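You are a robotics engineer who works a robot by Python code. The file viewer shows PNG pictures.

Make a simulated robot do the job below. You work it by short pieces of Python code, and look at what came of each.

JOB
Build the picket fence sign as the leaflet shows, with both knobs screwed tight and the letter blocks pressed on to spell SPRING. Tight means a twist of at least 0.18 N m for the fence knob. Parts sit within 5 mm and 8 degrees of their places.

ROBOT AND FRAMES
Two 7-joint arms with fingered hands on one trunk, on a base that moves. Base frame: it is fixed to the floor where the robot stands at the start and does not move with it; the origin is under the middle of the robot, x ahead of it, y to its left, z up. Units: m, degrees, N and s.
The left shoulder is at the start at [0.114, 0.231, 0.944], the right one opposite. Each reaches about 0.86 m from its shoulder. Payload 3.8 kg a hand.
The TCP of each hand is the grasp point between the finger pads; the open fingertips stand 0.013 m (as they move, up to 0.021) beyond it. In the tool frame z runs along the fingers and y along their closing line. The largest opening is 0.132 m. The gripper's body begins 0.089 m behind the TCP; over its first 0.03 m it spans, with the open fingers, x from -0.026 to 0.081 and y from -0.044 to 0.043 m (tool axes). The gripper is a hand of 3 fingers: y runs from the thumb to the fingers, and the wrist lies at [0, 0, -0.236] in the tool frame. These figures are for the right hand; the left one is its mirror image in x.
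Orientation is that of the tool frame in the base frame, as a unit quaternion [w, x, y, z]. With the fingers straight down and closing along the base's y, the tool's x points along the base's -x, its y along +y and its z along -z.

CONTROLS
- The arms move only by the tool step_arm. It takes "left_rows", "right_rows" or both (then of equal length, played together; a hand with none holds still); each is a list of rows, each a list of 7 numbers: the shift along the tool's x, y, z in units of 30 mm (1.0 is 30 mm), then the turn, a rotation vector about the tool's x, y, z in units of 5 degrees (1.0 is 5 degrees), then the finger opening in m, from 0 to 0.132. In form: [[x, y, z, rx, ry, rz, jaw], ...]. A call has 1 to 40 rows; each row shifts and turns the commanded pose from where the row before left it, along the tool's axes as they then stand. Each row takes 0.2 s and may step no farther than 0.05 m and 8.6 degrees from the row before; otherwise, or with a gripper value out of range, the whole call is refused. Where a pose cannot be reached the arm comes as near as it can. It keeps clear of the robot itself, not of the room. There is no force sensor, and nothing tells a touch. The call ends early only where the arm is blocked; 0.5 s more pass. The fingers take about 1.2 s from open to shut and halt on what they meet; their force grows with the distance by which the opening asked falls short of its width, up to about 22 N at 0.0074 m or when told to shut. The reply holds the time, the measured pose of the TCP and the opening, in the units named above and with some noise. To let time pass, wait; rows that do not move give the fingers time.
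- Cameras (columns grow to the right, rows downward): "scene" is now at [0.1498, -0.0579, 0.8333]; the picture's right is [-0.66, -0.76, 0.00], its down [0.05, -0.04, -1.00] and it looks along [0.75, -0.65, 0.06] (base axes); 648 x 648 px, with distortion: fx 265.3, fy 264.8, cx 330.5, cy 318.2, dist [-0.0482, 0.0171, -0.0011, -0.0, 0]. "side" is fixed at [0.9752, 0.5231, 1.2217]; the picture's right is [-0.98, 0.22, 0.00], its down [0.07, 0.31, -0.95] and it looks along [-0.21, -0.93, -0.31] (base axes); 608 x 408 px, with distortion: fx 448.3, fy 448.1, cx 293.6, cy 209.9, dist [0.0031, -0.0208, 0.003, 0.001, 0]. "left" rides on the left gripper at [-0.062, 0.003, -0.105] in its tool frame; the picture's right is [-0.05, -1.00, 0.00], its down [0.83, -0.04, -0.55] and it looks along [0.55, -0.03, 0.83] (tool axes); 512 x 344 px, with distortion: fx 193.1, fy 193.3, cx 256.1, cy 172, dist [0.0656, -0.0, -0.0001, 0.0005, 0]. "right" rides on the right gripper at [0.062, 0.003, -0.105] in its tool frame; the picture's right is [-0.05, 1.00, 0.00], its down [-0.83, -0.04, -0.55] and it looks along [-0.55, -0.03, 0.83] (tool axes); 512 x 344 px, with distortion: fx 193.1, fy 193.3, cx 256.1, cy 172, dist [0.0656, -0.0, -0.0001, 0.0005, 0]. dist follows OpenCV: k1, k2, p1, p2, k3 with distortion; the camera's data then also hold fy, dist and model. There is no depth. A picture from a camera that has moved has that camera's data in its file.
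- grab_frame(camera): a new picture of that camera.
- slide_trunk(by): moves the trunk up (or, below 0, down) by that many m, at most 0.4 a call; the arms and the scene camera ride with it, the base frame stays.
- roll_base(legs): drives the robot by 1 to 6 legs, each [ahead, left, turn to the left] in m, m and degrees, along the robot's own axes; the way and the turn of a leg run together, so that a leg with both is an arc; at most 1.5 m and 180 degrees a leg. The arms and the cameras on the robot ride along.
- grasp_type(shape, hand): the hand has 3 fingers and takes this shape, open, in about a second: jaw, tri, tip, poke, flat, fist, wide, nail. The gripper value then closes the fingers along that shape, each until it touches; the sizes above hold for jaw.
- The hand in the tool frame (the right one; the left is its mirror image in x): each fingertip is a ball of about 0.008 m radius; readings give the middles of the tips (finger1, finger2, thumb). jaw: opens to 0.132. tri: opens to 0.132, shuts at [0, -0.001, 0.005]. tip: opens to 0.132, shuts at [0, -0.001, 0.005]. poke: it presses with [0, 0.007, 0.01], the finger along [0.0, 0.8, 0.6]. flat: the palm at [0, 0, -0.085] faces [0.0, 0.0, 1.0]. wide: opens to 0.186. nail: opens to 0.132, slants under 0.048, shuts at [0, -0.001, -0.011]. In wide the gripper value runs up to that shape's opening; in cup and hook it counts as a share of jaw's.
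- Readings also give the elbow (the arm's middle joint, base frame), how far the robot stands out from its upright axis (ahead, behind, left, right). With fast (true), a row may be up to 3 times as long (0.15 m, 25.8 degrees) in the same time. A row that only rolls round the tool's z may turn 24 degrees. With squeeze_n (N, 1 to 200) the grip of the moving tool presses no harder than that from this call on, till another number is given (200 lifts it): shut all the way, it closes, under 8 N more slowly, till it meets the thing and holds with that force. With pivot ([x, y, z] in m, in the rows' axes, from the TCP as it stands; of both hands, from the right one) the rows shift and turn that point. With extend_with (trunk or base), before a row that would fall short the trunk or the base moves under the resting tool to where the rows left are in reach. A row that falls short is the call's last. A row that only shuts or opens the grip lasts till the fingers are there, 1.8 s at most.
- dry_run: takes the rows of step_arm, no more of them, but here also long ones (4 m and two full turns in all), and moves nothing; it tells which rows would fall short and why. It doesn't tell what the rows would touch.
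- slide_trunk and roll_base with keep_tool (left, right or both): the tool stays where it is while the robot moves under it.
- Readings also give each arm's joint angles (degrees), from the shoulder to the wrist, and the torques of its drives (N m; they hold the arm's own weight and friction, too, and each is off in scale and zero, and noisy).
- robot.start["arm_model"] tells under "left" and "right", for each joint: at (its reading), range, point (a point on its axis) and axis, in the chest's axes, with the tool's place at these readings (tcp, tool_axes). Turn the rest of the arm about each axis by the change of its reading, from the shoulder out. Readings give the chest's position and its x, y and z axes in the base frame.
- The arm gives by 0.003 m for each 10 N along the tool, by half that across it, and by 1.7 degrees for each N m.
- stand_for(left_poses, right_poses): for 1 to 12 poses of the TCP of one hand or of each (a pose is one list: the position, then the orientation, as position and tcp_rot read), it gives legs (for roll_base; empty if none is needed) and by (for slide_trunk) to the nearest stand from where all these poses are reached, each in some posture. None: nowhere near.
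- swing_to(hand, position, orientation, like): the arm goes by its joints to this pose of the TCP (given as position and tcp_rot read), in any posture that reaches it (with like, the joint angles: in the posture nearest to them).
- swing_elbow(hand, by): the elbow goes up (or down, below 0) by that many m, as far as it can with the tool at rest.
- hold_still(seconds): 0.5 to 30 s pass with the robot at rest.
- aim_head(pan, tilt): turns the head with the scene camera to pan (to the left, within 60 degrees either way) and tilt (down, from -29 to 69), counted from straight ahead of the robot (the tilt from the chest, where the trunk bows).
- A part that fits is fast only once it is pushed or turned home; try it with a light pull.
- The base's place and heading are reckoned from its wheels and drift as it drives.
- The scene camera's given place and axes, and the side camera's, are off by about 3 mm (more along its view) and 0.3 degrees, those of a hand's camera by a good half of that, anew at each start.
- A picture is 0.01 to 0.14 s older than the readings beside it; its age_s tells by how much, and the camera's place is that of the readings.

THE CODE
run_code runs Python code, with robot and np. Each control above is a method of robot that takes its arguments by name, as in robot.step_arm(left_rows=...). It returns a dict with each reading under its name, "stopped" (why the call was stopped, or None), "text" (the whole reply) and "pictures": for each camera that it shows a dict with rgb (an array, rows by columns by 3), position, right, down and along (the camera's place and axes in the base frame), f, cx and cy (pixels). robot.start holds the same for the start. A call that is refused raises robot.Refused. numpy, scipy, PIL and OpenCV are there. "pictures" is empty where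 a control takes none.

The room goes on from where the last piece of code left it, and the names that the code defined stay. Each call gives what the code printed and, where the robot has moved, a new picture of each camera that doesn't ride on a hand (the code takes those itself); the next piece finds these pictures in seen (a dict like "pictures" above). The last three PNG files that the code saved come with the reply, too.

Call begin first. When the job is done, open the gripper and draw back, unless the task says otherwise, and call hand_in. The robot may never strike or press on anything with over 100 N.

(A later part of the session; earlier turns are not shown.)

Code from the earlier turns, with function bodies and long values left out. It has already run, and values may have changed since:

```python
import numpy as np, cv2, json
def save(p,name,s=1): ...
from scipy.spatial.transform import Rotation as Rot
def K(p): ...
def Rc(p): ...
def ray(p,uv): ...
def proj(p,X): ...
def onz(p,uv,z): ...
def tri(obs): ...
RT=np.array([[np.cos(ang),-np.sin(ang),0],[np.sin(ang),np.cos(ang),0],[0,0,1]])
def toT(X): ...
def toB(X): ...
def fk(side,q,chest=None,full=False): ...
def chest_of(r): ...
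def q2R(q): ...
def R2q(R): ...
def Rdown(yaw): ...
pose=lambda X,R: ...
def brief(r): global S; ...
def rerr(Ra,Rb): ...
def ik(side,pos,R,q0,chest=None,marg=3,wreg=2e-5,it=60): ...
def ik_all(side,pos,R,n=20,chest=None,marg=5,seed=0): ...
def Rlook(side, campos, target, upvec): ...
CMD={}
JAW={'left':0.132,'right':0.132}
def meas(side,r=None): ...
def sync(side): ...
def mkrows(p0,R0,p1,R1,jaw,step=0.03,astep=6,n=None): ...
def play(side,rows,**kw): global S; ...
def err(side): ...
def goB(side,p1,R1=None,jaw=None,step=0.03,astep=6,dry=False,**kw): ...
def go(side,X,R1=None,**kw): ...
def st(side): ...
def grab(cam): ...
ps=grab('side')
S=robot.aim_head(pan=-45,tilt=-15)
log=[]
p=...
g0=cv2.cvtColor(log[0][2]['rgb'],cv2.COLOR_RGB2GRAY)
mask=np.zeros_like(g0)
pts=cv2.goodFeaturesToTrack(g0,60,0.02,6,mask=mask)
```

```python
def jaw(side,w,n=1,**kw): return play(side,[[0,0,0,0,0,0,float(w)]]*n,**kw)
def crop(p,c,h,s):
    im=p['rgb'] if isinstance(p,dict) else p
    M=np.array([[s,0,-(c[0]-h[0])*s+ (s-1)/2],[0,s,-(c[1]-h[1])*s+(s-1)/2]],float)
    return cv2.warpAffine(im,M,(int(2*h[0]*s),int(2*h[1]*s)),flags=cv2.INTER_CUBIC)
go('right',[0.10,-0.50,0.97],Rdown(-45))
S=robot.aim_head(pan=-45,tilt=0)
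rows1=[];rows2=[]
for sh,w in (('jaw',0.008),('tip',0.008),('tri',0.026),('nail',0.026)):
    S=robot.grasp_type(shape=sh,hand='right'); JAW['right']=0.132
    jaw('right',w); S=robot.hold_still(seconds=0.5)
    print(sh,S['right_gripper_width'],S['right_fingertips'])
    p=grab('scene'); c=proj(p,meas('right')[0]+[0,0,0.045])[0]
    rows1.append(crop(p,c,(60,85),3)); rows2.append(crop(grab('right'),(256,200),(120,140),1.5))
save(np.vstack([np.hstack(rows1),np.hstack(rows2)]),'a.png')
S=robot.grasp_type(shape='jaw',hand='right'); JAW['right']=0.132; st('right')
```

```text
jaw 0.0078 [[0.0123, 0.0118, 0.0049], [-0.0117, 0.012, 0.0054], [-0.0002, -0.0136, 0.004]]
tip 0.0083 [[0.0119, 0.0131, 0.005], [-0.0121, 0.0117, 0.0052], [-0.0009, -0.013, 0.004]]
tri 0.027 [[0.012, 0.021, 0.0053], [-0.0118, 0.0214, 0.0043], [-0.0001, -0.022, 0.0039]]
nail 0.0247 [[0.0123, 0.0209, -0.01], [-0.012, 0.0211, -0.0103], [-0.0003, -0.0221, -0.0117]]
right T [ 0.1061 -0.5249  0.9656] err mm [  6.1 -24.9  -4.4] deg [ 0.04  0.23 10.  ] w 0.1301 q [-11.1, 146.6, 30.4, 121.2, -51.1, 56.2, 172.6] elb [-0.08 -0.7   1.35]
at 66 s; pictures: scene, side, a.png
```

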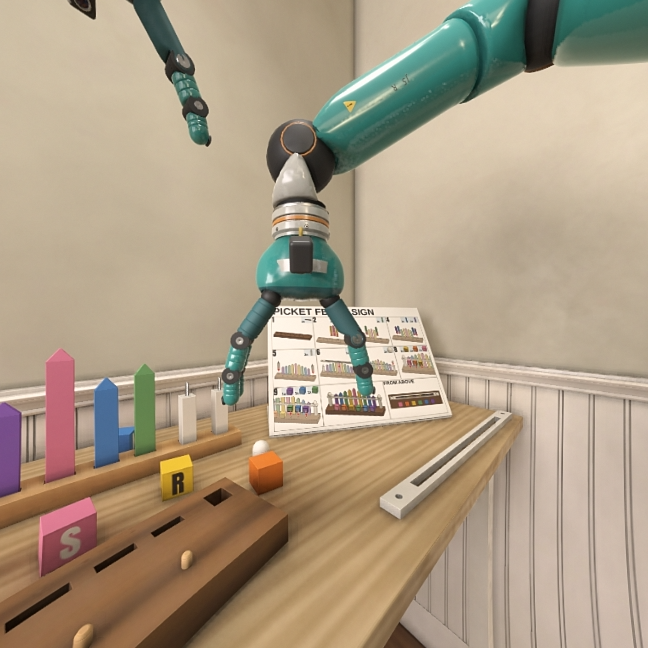

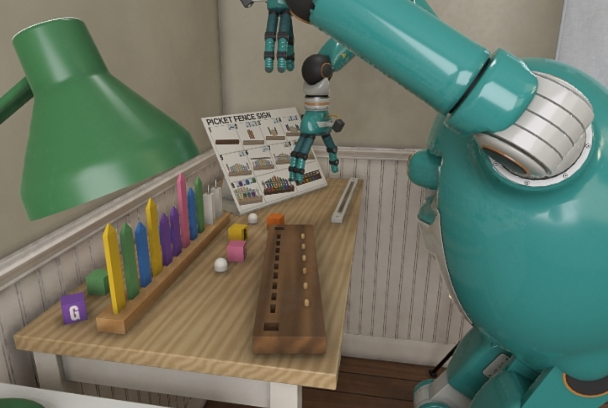

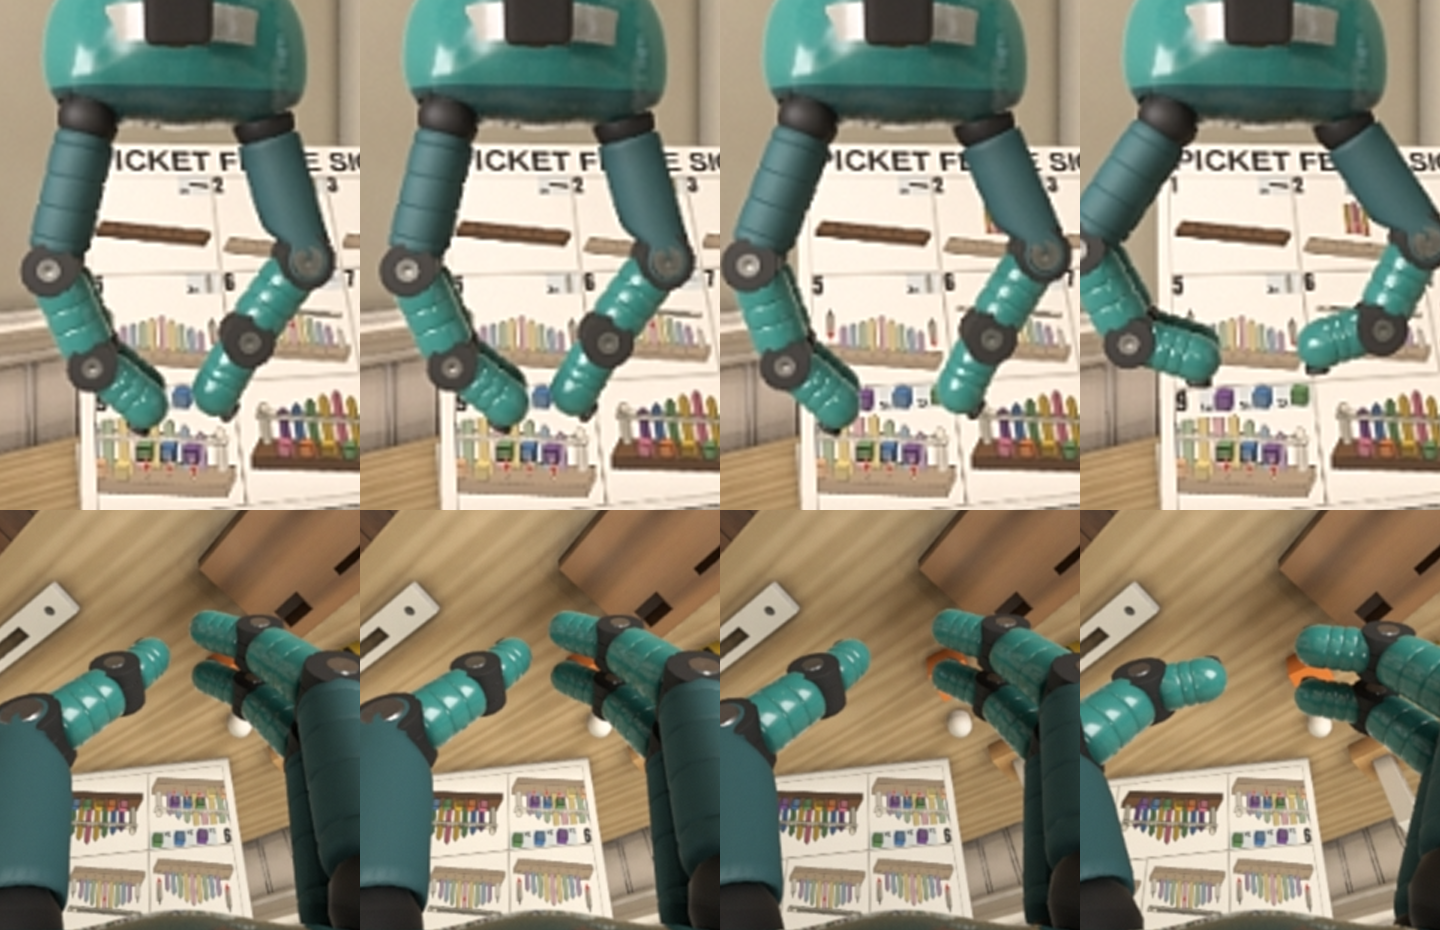

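```python
sync('right')
r=goB('right',CMD['right'][0],Rdown(-90),dry=True); print(r)
go('right',[0.12,-0.55,0.97],Rdown(0)); st('right'); print(S.keys())
sync('left'); print(go('left',[0.0,0.03,1.15],Rdown(0),dry=True)['text'])
def scan(side,X,R,n=12):
    for o in ik_all(side,toB(X),R,n=n): print('%4.0f'%o[0],o[1].round(0),toT(o[2]).round(2))
print('right -90 at centre slot'); scan('right',[0.14,-0.28,0.97],Rdown(-80),30)
print('right +90 at centre slot'); scan('right',[0.14,-0.28,0.97],Rdown(100),30)
```

```text
{'stopped': None, 'text': 'right hand would fall short: row 1, 2, 3, 4, 5, 6, 7, 8, 9, 10 (row 1: joint 2, 7 at its end (1 is at the shoulder); short by 0.001 m and 5.0 degrees; another posture of the arm reaches the last pose; with extend_with the robot looks for a place from which the rows are in reach)\nright fingertips at the last pose, as now bent (base frame): [[0.765, -0.52, 0.958], [0.756, -0.542, 0.958], [0.63, -0.476, 0.959]]', 'right hand would fall short': 'row 1, 2, 3, 4, 5, 6, 7, 8, 9, 10 (row 1: joint 2, 7 at its end (1 is at the shoulder); short by 0.001 m and 5.0 degrees; another posture of the arm reaches the last pose; with extend_with the robot looks for a place from which the rows are in reach)', 'right fingertips at the last pose, as now bent (base frame)': [[0.765, -0.52, 0.958], [0.756, -0.542, 0.958], [0.63, -0.476, 0.959]], 'pictures': {}}
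right T [ 0.1213 -0.5488  0.9689] err mm [ 1.3  1.2 -1.1] deg [ 0.25 -0.07  0.01] w 0.1317 q [-17.3, 138.9, 37.7, 117.6, -57.4, 63.6, 137.2] elb [-0.08 -0.74  1.32]
dict_keys(['stopped', 'text', 'clock', 'left_position', 'left_tcp_rot', 'left_gripper_width', 'left_shape', 'left_fingertips', 'left_joint angles', 'left_joint torques', 'left_elbow', 'right_position', 'right_tcp_rot', 'right_gripper_width', 'right_shape', 'right_fingertips', 'right_joint angles', 'right_joint torques', 'right_elbow', "right joints allow a turn about the tool's z of", 'trunk travel left (down, up)', 'robot x, y, heading', 'stands out', 'chest position', 'chest axes', 'head pan, tilt', 'pictures'])
every row is in reach
left fingertips at the last pose, as now bent (base frame): [[0.852, 0.11, 1.145], [0.83, 0.12, 1.145], [0.783, -0.022, 1.146]]
right -90 at centre slot
  33 [ 123.   42.  -84.  104.  -74.   82. -103.] [ 0.1  -0.57  1.24]
  23 [ 114.   40.  -72.  103.  -80.   92. -101.] [ 0.11 -0.58  1.19]
  21 [112.  40. -70. 103.  98. -94.  79.] [ 0.11 -0.58  1.18]
  18 [ 109.   39.  -66.  103.  -84.   97. -100.] [ 0.11 -0.57  1.17]
  11 [ 103.   36.  -58.  103.   91. -104.   80.] [ 0.11 -0.57  1.13]
right +90 at centre slot
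  14 [ 156.   33. -127.  103.  -39.   51.   55.] [ 0.02 -0.5   1.37]
   6 [  99.   33.  -53.  103.   88. -109. -100.] [ 0.11 -0.56  1.11]
   6 [  99.   33.  -53.  103.   88. -109. -100.] [ 0.11 -0.56  1.11]
   5 [ 99.  32. -52. 103. -93. 110.  80.] [ 0.11 -0.56  1.11]
at 68 s; pictures: scene, side
```

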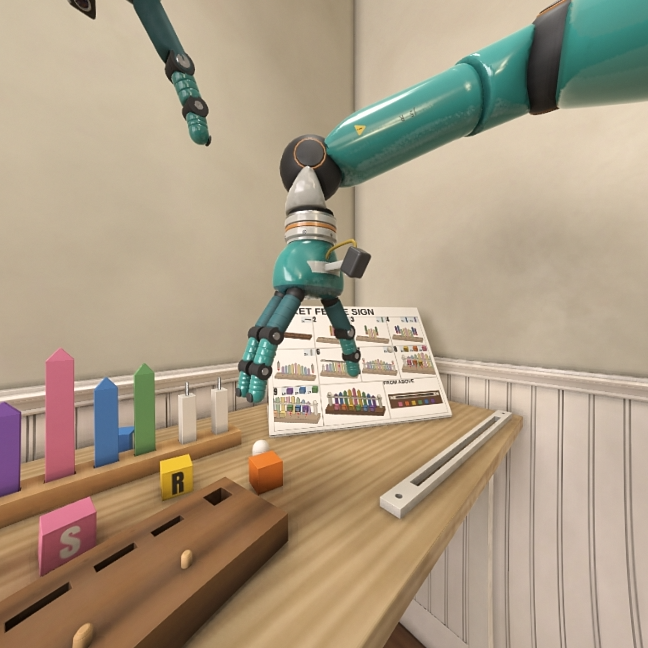

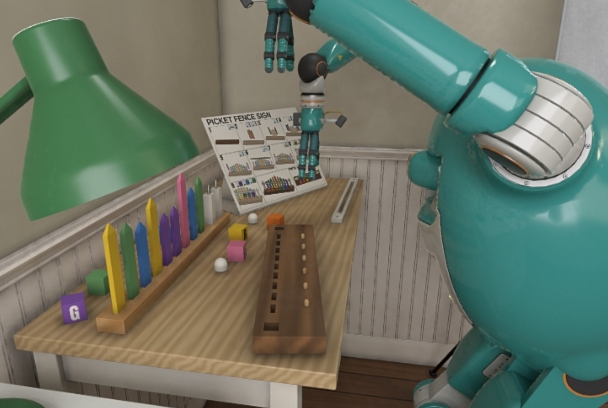

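```python
STD=set(robot.start.keys())
class Short(Exception): pass
def play(side,rows,check=True,**kw):
    global S
    for i in range(0,len(rows),40):
        ch=rows[i:i+40]
        if check and any(abs(v)>1e-9 for w in ch for v in w[:6]):
            d=robot.dry_run(**{side+'_rows':ch})
            if 'every row is in reach' not in d['text']: raise Short(d['text'][:400])
        r=robot.step_arm(**{side+'_rows':ch},**kw); S=r
        p,R=CMD[side]
        for w in ch:
            p=p+R@np.array(w[:3])*0.03; R=R@Rot.from_rotvec(np.radians(np.array(w[3:6])*5)).as_matrix()
        CMD[side]=(p,R); JAW[side]=ch[-1][6]
        ex={k:v for k,v in r.items() if k not in STD and 'allow a turn' not in k}
        if ex or r['stopped']: print('!!',r['stopped'],ex)
        e=err(side)
        if r['stopped'] or np.linalg.norm(e[0])>12 or np.linalg.norm(e[1])>4: raise Short('off: %s %s %s'%(r['stopped'],e[0],e[1]))
    return True
def Rt(yaw,pitch=0,roll=0): # pitch about tool y (positive: for the right hand the camera looks more down), roll about tool x
    return Rdown(yaw)@Rot.from_euler('yx',[pitch,roll],degrees=True).as_matrix()
SV=[]
def shot(side,tag=''):
    p=grab(side); p['cam']=side; p['cmd']=CMD.get(side); p['meas']=meas(side) if side in CMD else None; p['tag']=tag
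    if side in CMD: p['jaw']=S[side+'_gripper_width']; p['shape']=S[side+'_shape']
    return p
go('left',[0.0,0.03,1.15],Rdown(0)); st('left')
S=robot.grasp_type(shape='wide',hand='right'); JAW['right']=0.186
for X,R in [([0.20,-0.62,0.96],Rt(0,10)),([0.19,-0.47,0.96],Rt(0,10)),([0.17,-0.33,0.96],Rt(0,10)),([0.17,-0.20,0.96],Rt(0,0))]:
    try:
        go('right',X,R); st('right'); SV.append(shot('right'))
    except Short as e: print(e); break
def sheet(ps,name,s=1.5,cols=2,flip=False):
    ims=[cv2.resize((p['rgb'] if isinstance(p,dict) else p),None,fx=s,fy=s,interpolation=cv2.INTER_CUBIC) for p in ps]
    if flip: ims=[i[::-1,::-1] for i in ims]
    while len(ims)%cols: ims.append(np.zeros_like(ims[0]))
    save(np.vstack([np.hstack(ims[i:i+cols]) for i in range(0,len(ims),cols)]),name)
sheet(SV,'a.png',flip=True)
```

```text
left T [-0.0002  0.0274  1.1503] err mm [-0.2 -2.6  0.3] deg [0.   0.   0.14] w 0.1319 q [132.0, 106.0, -66.7, 125.6, -48.1, 112.0, -32.7] elb [-0.16  0.24  1.26]
right T [ 0.2004 -0.6184  0.9575] err mm [ 0.4  1.6 -2.5] deg [ 0.22 -0.01  0.03] w 0.1858 q [-42.4, 144.2, 50.9, 83.8, -51.5, 78.8, 114.0] elb [-0.03 -0.72  1.28]
right hand would fall short: row 4, 5, 6 (row 4: joint 1, 2 at its end (1 is at the shoulder); short by 0.01 m and 0.0 degrees; another posture of the arm reaches the last pose; with extend_with the robot looks for a place from which the rows are in reach)
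right fingertips at the last pose, as now bent (base frame): [[0.826, -0.388, 0.974], [0.848, -0.397, 0.97], [0.758, -0.581, 0.973]]
at 73 s; pictures: scene, side, a.png
```

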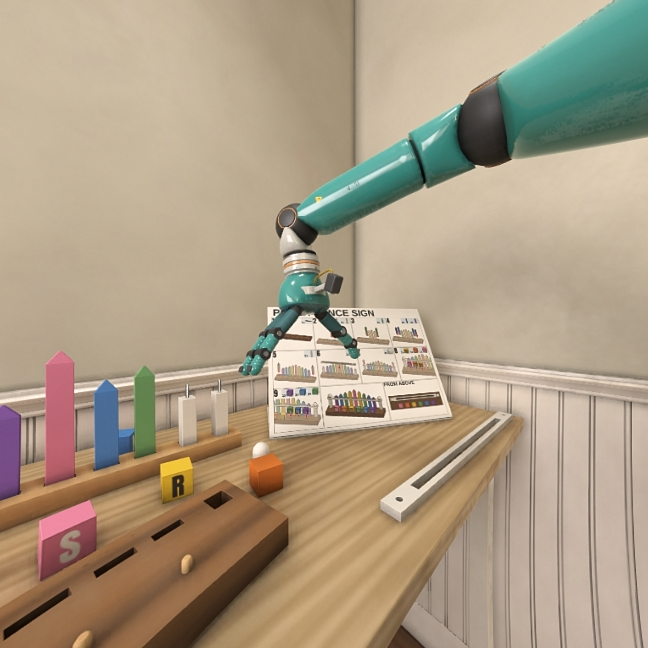

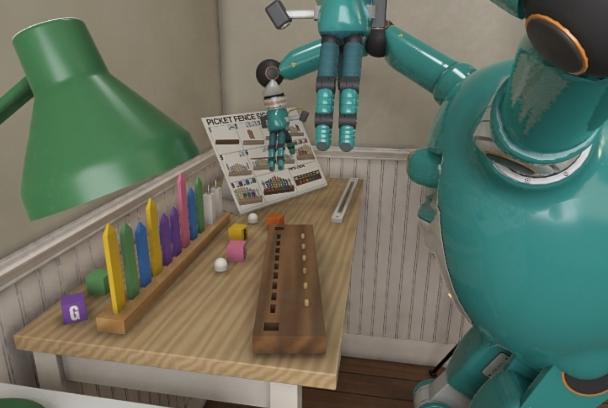

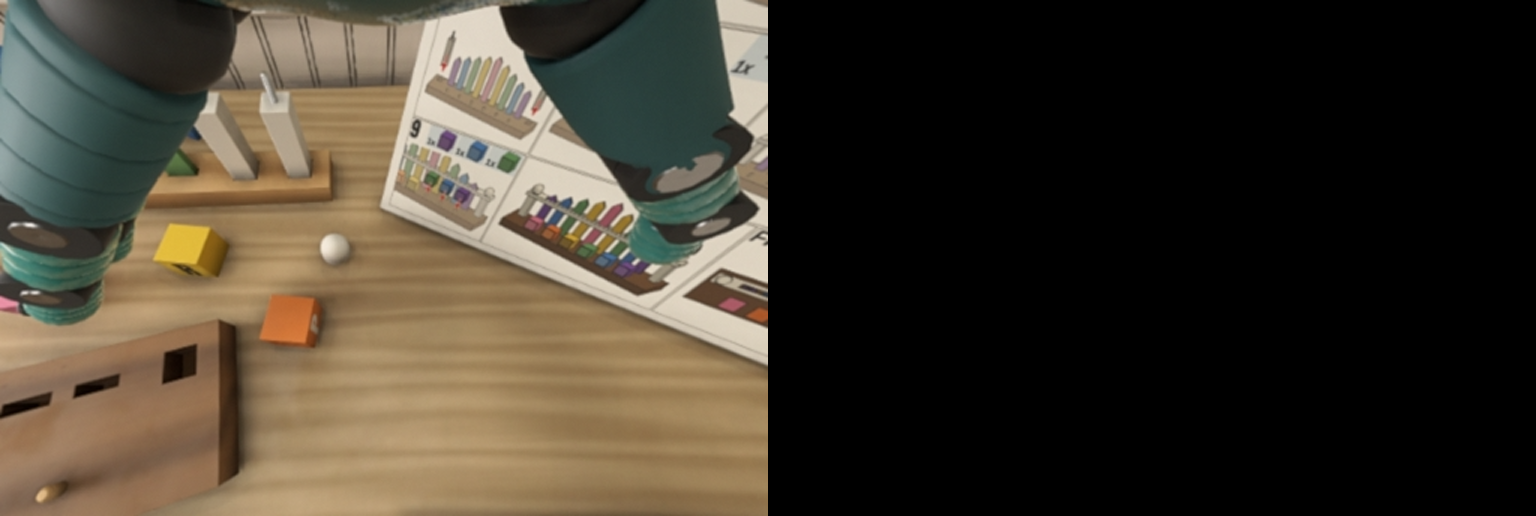

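```python
go('right',[0.20,-0.62,1.0],Rt(0,0))
S=robot.swing_elbow(hand='right',by=-0.14); st('right'); print({k:v for k,v in S.items() if k not in STD})
scan('right',[0.20,-0.62,1.0],Rt(0,0),20)
```

```text
right T [ 0.2014 -0.6169  1.0013] err mm [1.4 3.1 1.3] deg [ 0.5  -0.72  0.01] w 0.1858 q [-60.6, 131.7, 89.7, 93.6, -72.2, 88.2, 126.2] elb [-0.06 -0.77  1.23]
{'right hand out of reach, approached as far as the arm can': 'row 1'}
  17 [ 141.   -4.  119.  103. -110.  -84. -155.] [ 0.05 -0.36  1.26]
  15 [  91.   85.  -53.  103.  100. -100.  -48.] [-0.04 -0.8   1.18]
  12 [-34. 135.  55.  94. -60.  78. 121.] [-0.06 -0.75  1.28]
  12 [123.  -9.  95. 103.  84. 103.  21.] [ 0.07 -0.36  1.16]
   9 [-25. 138.  42.  94. -54.  74. 118.] [-0.07 -0.74  1.3 ]
   7 [ 156.    9.  140.  102. -127.  -65. -144.] [ 0.02 -0.41  1.34]
   5 [117.  -9.  87. 103.  88. 110.  20.] [ 0.07 -0.37  1.14]
   5 [ 157.   81. -142.  102.  -58.   70.  121.] [-0.06 -0.75  1.32]
   5 [-20. 142.  33.  95. -49.  70. 115.] [-0.07 -0.72  1.32]
   5 [-20. 142.  33.  95. -49.  70. 115.] [-0.07 -0.72  1.32]
   5 [-20. 142.  33.  95. 131. -70. -65.] [-0.07 -0.72  1.32]
at 76 s; pictures: scene, side
```

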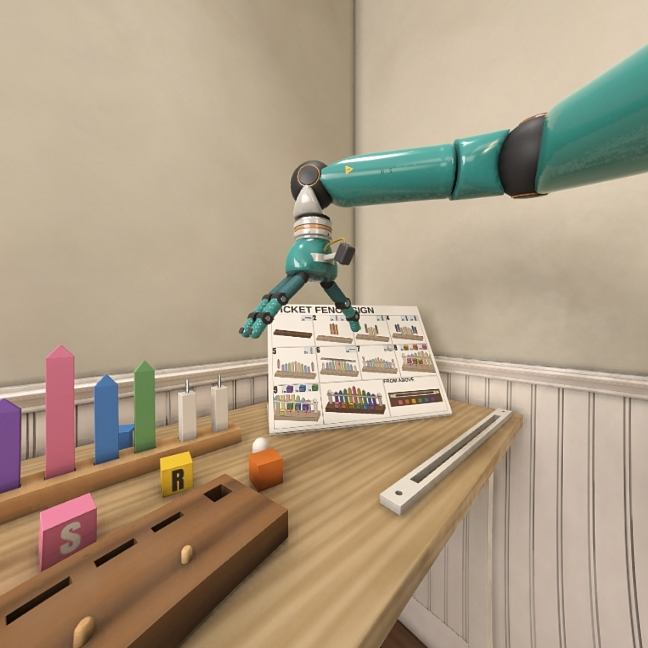

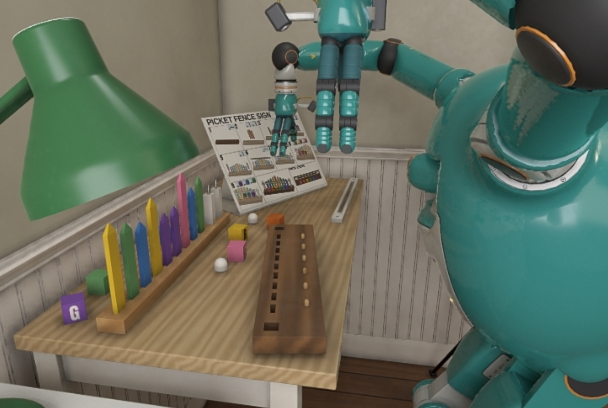

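```python
sync('right')
go('right',[0.10,-0.62,1.08],Rt(20,0)); st('right')
def simswing(side,q1,n=9):
    q0=np.array(S[side+'_joint angles'])
    for t in np.linspace(0,1,n):
        p,R,pts,ax=fk(side,q0+(q1-q0)*t,chest_of(S),True); print('%.2f'%t,'tcp',toT(p).round(2),'wrist',toT(pts[5]).round(2),'elb',toT(pts[3]).round(2))
q1,a,b=ik('right',toB([0.12,-0.55,1.05]),Rt(20),[100,75,-60,110,-75,100,120]); print(q1,a,b); simswing('right',q1)
```

```text
right T [ 0.0976 -0.6211  1.0774] err mm [-2.4 -1.1 -2.6] deg [-0.46  0.56 -0.01] w 0.1858 q [-39.1, 119.3, 82.9, 110.1, -62.8, 99.5, 114.3] elb [-0.13 -0.81  1.25]
[103.2003  87.2572 -55.1499 119.6182 -68.1015 102.0313 131.6549] 6.484641935114066e-07 0.00023261730045765367
0.00 tcp [ 0.1  -0.62  1.08] wrist [ 0.1  -0.62  1.31] elb [-0.13 -0.8   1.26]
0.12 tcp [ 0.09 -0.65  1.08] wrist [ 0.09 -0.64  1.32] elb [-0.15 -0.81  1.25]
0.25 tcp [ 0.09 -0.67  1.08] wrist [ 0.08 -0.67  1.31] elb [-0.16 -0.83  1.24]
0.38 tcp [ 0.09 -0.67  1.07] wrist [ 0.08 -0.68  1.3 ] elb [-0.17 -0.83  1.22]
0.50 tcp [ 0.09 -0.66  1.06] wrist [ 0.08 -0.68  1.29] elb [-0.16 -0.84  1.2 ]
0.62 tcp [ 0.1  -0.64  1.05] wrist [ 0.1  -0.67  1.28] elb [-0.13 -0.84  1.18]
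0.75 tcp [ 0.11 -0.61  1.04] wrist [ 0.11 -0.64  1.27] elb [-0.1  -0.83  1.18]
0.88 tcp [ 0.12 -0.58  1.04] wrist [ 0.12 -0.6   1.28] elb [-0.07 -0.81  1.19]
1.00 tcp [ 0.12 -0.55  1.05] wrist [ 0.12 -0.55  1.29] elb [-0.04 -0.79  1.21]
at 78 s; pictures: scene, side
```

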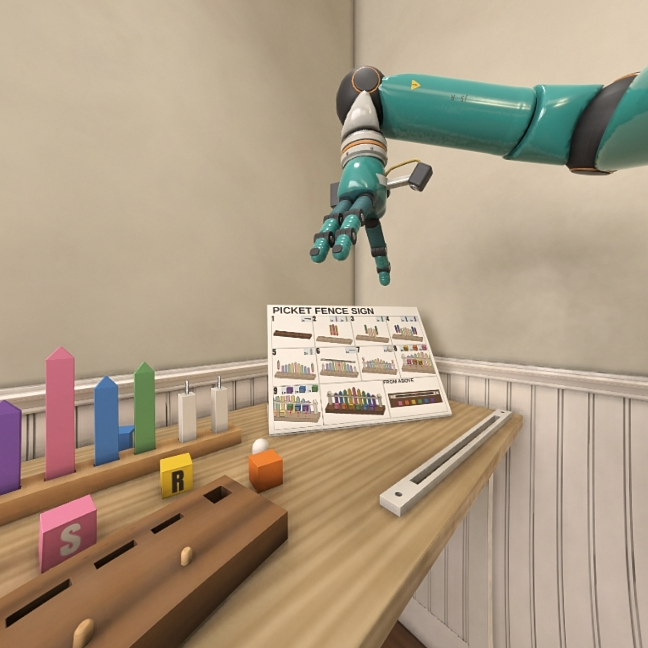

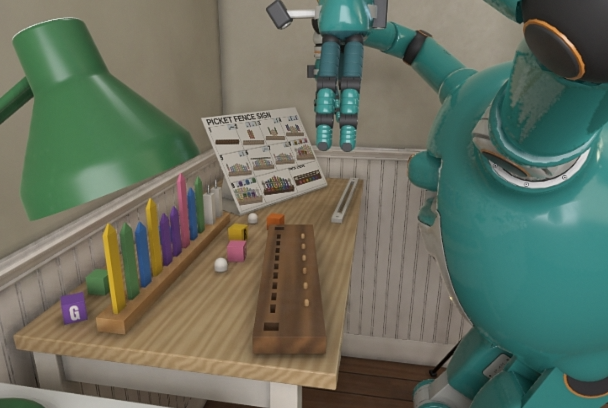

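```python
def swing(side,X,R,like):
    global S
    S=robot.swing_to(hand=side,position=[float(v) for v in toB(X)],orientation=R2q(R),like=[float(v) for v in like]); CMD[side]=(toB(X),R)
    ex={k:v for k,v in S.items() if k not in STD and 'allow a turn' not in k}
    if ex or S['stopped']: print('!!',S['stopped'],ex)
swing('right',[0.12,-0.55,1.05],Rt(20),q1); st('right')
for X,R in [([0.19,-0.47,0.96],Rt(20,10)),([0.19,-0.47,0.96],Rt(100,10)),([0.17,-0.36,0.96],Rt(100,10)),([0.14,-0.22,0.96],Rt(100,10)),([0.14,-0.24,0.96],Rt(50,0)),([0.17,-0.36,0.96],Rt(50,0))]:
    try:
        go('right',X,R); S=robot.hold_still(seconds=0.5); st('right'); SV.append(shot('right'))
    except Short as e: print(e); 
sheet(SV[1:],'a.png',flip=True)
```

```text
right T [ 0.1205 -0.5496  1.0511] err mm [0.5 0.4 1.1] deg [ 0.23 -0.28 -0.01] w 0.1858 q [101.6, 87.0, -55.1, 119.7, -68.9, 101.2, 131.3] elb [-0.04 -0.79  1.22]
right T [ 0.1905 -0.4711  0.9607] err mm [ 0.5 -1.1  0.7] deg [-0.22 -0.1   0.  ] w 0.1858 q [101.2, 61.7, -66.7, 99.0, -77.9, 101.9, 132.1] elb [ 0.06 -0.7   1.17]
right T [ 0.1913 -0.4707  0.9602] err mm [ 1.3 -0.7  0.2] deg [0.03 0.04 0.02] w 0.1858 q [104.9, 62.9, -70.2, 109.0, -86.7, 100.3, 60.2] elb [ 0.06 -0.7   1.18]
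right T [ 0.1718 -0.3597  0.9595] err mm [ 1.8  0.3 -0.5] deg [-0.07  0.09  0.01] w 0.1858 q [112.0, 46.4, -74.5, 103.7, -84.1, 99.3, 72.5] elb [ 0.1  -0.61  1.19]
right T [ 0.1392 -0.2206  0.9598] err mm [-0.8 -0.6 -0.2] deg [0.03 0.05 0.11] w 0.1858 q [117.9, 23.2, -74.9, 87.5, -83.4, 99.9, 80.3] elb [ 0.11 -0.48  1.19]
right T [ 0.1411 -0.241   0.9607] err mm [ 1.1 -1.   0.7] deg [-0.07  0.09 -0.08] w 0.1858 q [115.2, 33.6, -73.7, 97.2, -81.4, 90.8, 129.8] elb [ 0.11 -0.54  1.19]
right T [ 0.1694 -0.3589  0.9619] err mm [-0.6  1.1  1.9] deg [-0.07  0.09 -0.08] w 0.1858 q [109.5, 52.6, -71.9, 106.9, -81.1, 91.5, 119.7] elb [ 0.09 -0.65  1.19]
at 97 s; pictures: scene, side, a.png
```

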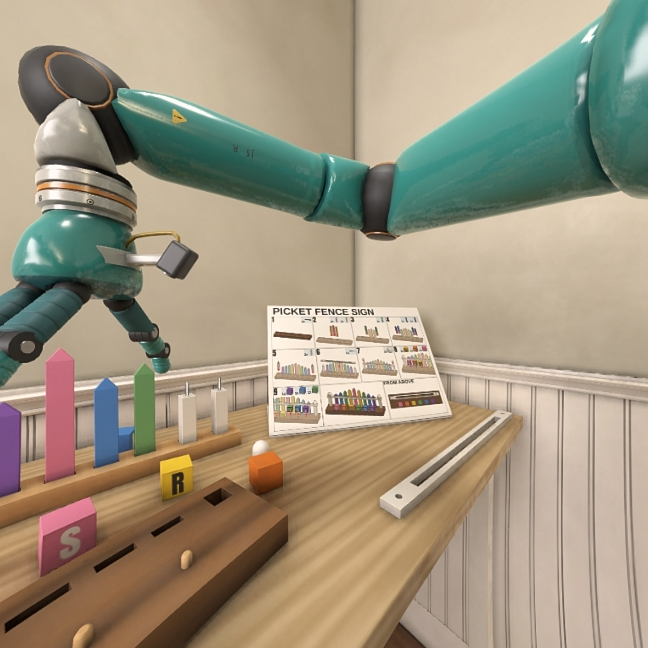

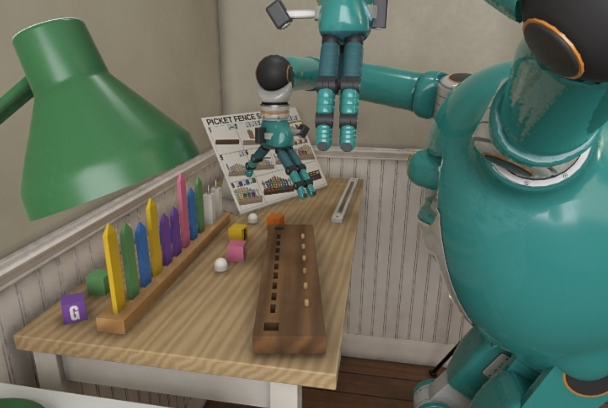

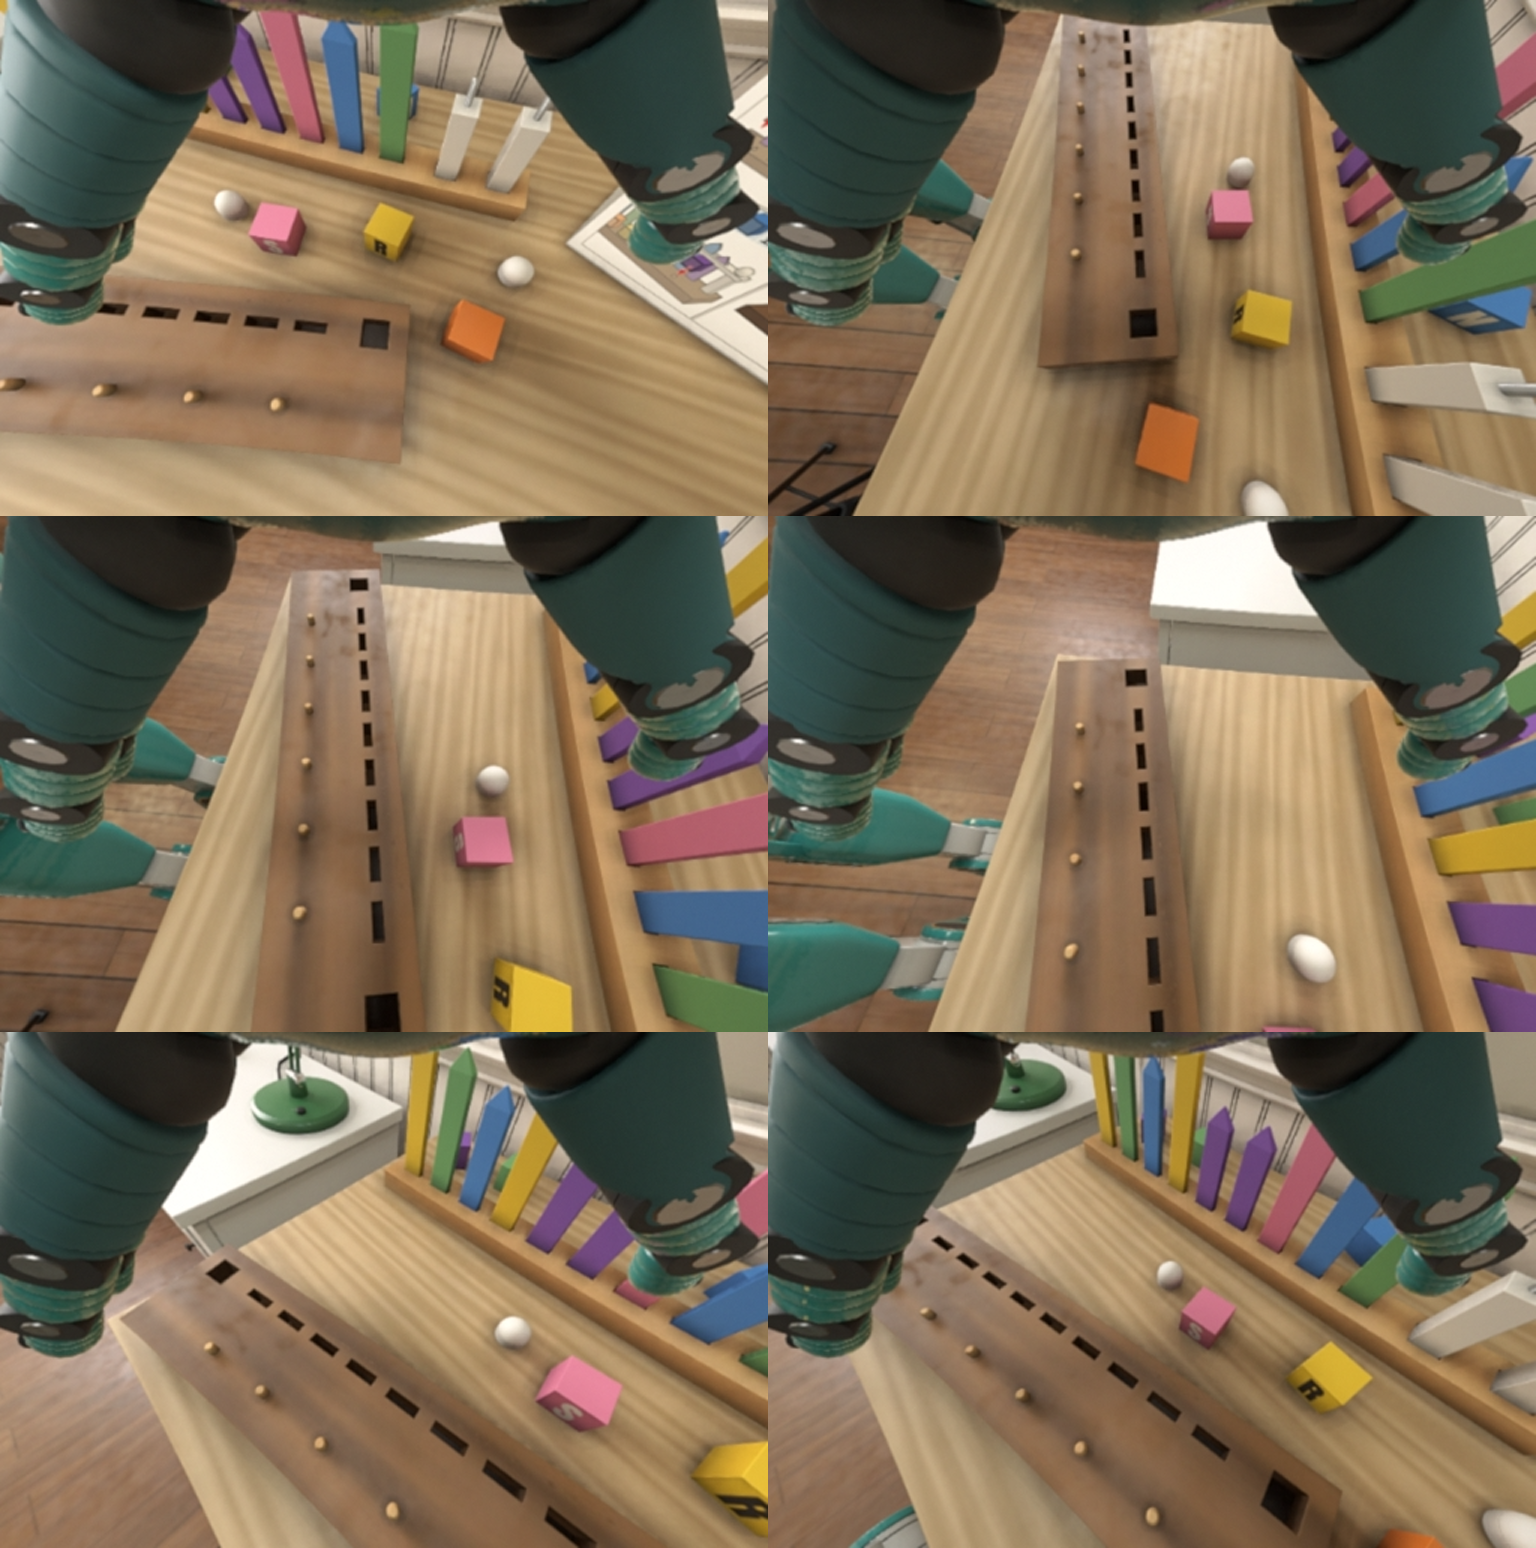

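```python
def U(i,x,y):
    k=i-1; x-=768*(k%2); y-=516*(k//2)
    return (SV[i],(511-((x+.5)/1.5-.5),343-((y+.5)/1.5-.5)))
def T3(name,*obs):
    X,res=tri(list(obs)); print(name,toT(X),[tuple(r) for r in np.array(res).tolist()]); return toT(X)
hR=T3('holeR',U(1,375,334),U(2,1143,323),U(6,1284,1502))
s9=T3('slot9',U(1,310,327),U(2,1140,264),U(3,378,921),U(6,1210,1443))
p6=T3('peg6',U(1,278,404),U(2,1075,253),U(3,299,913),U(6,1153,1516))
T3('cBR',U(1,408,306),U(2,1176,355),U(6,1340,1493)); T3('cFR',U(1,400,462),U(2,1040,364))
hL=T3('holeL',U(3,359,584),U(4,1136,677),U(5,222,1272))
s1=T3('slot1',U(3,361,615),U(4,1139,719),U(5,260,1298),U(6,942,1243))
p1=T3('peg1',U(3,311,620),U(4,1080,728),U(5,211,1348),U(6,927,1313))
T3('cFL',U(3,292,574),U(4,1058,661),U(5,121,1319))
print(np.linalg.norm(hR-hL),np.linalg.norm(s9-s1)/8,np.linalg.norm(p6-p1)/5,np.degrees(np.arctan2((hR-hL)[0],-(hR-hL)[1])))
T3('knobA',U(1,231,205),U(2,1241,171),U(3,493,781),U(4,1312,957),U(5,513,1332),U(6,1170,1275))
T3('knobB',U(1,516,271),(SV[0],(511-335/1.5,343-248/1.5)))
T3('pinktop',U(1,277,219),U(2,1232,207),U(3,485,840),U(6,1209,1310))
T3('yeltop',U(1,391,225),U(2,1266,318),U(6,1337,1372))
T3('ortop',U(1,478,331),U(2,1168,443),(SV[0],(511-289/1.5,343-320/1.5)))
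S=robot.aim_head(pan=0,tilt=20)
go('right',[0.17,-0.62,1.05],Rt(50,0)); st('right')
SC=[shot('scene')]; save(crop(SC[0],(340,340),(200,120),3.8),'a.png')
```

```text
holeR [ 0.1845 -0.466   0.8316] [(-0.1, 0.4), (0.3, -0.1), (0.2, 0.0)]
slot9 [ 0.1749 -0.4144  0.8326] [(-1.2, 0.9), (0.1, 0.1), (1.3, 1.3), (-0.5, 0.0)]
peg6 [ 0.1185 -0.4155  0.8413] [(-0.2, 1.2), (-0.2, -0.3), (1.0, 1.1), (-0.6, -1.2)]
cBR [ 0.2143 -0.4864  0.8327] [(-0.6, -0.1), (-0.3, 0.6), (0.3, -0.4)]
cFR [ 0.1095 -0.5072  0.8311] [(0.8, 1.3), (1.0, -0.9)]
holeL [ 0.1039 -0.045   0.8292] [(0.4, -0.7), (0.2, -0.1), (-0.1, 1.2)]
slot1 [ 0.1144 -0.0998  0.8324] [(0.7, -0.1), (0.6, -0.3), (0.5, 1.1), (-1.5, 0.1)]
peg1 [ 0.054  -0.1051  0.8026] [(-1.7, -9.8), (-2.0, -3.4), (-1.8, -4.6), (16.2, 12.3)]
cFL [ 0.0152 -0.0314  0.8239] [(0.1, -0.1), (-0.3, -0.6), (0.7, 0.5)]
0.42856535203729446 0.04004349200610105 0.06387037693873915 10.831531106991651
knobA [ 0.2701 -0.2818  0.8137] [(-0.8, 0.8), (-0.3, -0.3), (1.4, 1.1), (1.1, -0.4), (0.1, 0.3), (-0.4, 0.2)]
knobB [ 0.2843 -0.5763  0.8123] [(0.0, -0.0), (0.0, 0.0)]
pinktop [ 0.2555 -0.3457  0.8362] [(0.4, -0.9), (-0.4, -0.0), (0.0, 0.9), (-1.1, -0.1)]
yeltop [ 0.2847 -0.4491  0.835 ] [(0.4, 0.3), (-0.6, -0.0), (-0.0, -1.0)]
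ortop [ 0.2114 -0.5443  0.8354] [(0.4, 0.7), (1.6, 0.1), (-0.4, 0.8)]
right T [ 0.1718 -0.6207  1.0498] err mm [ 1.8 -0.7 -0.2] deg [ 0.09  0.07 -0.08] w 0.1858 q [104.5, 91.0, -64.4, 106.1, -72.2, 100.3, 83.1] elb [-0.06 -0.8   1.22]
at 101 s; pictures: scene, side, a.png
```

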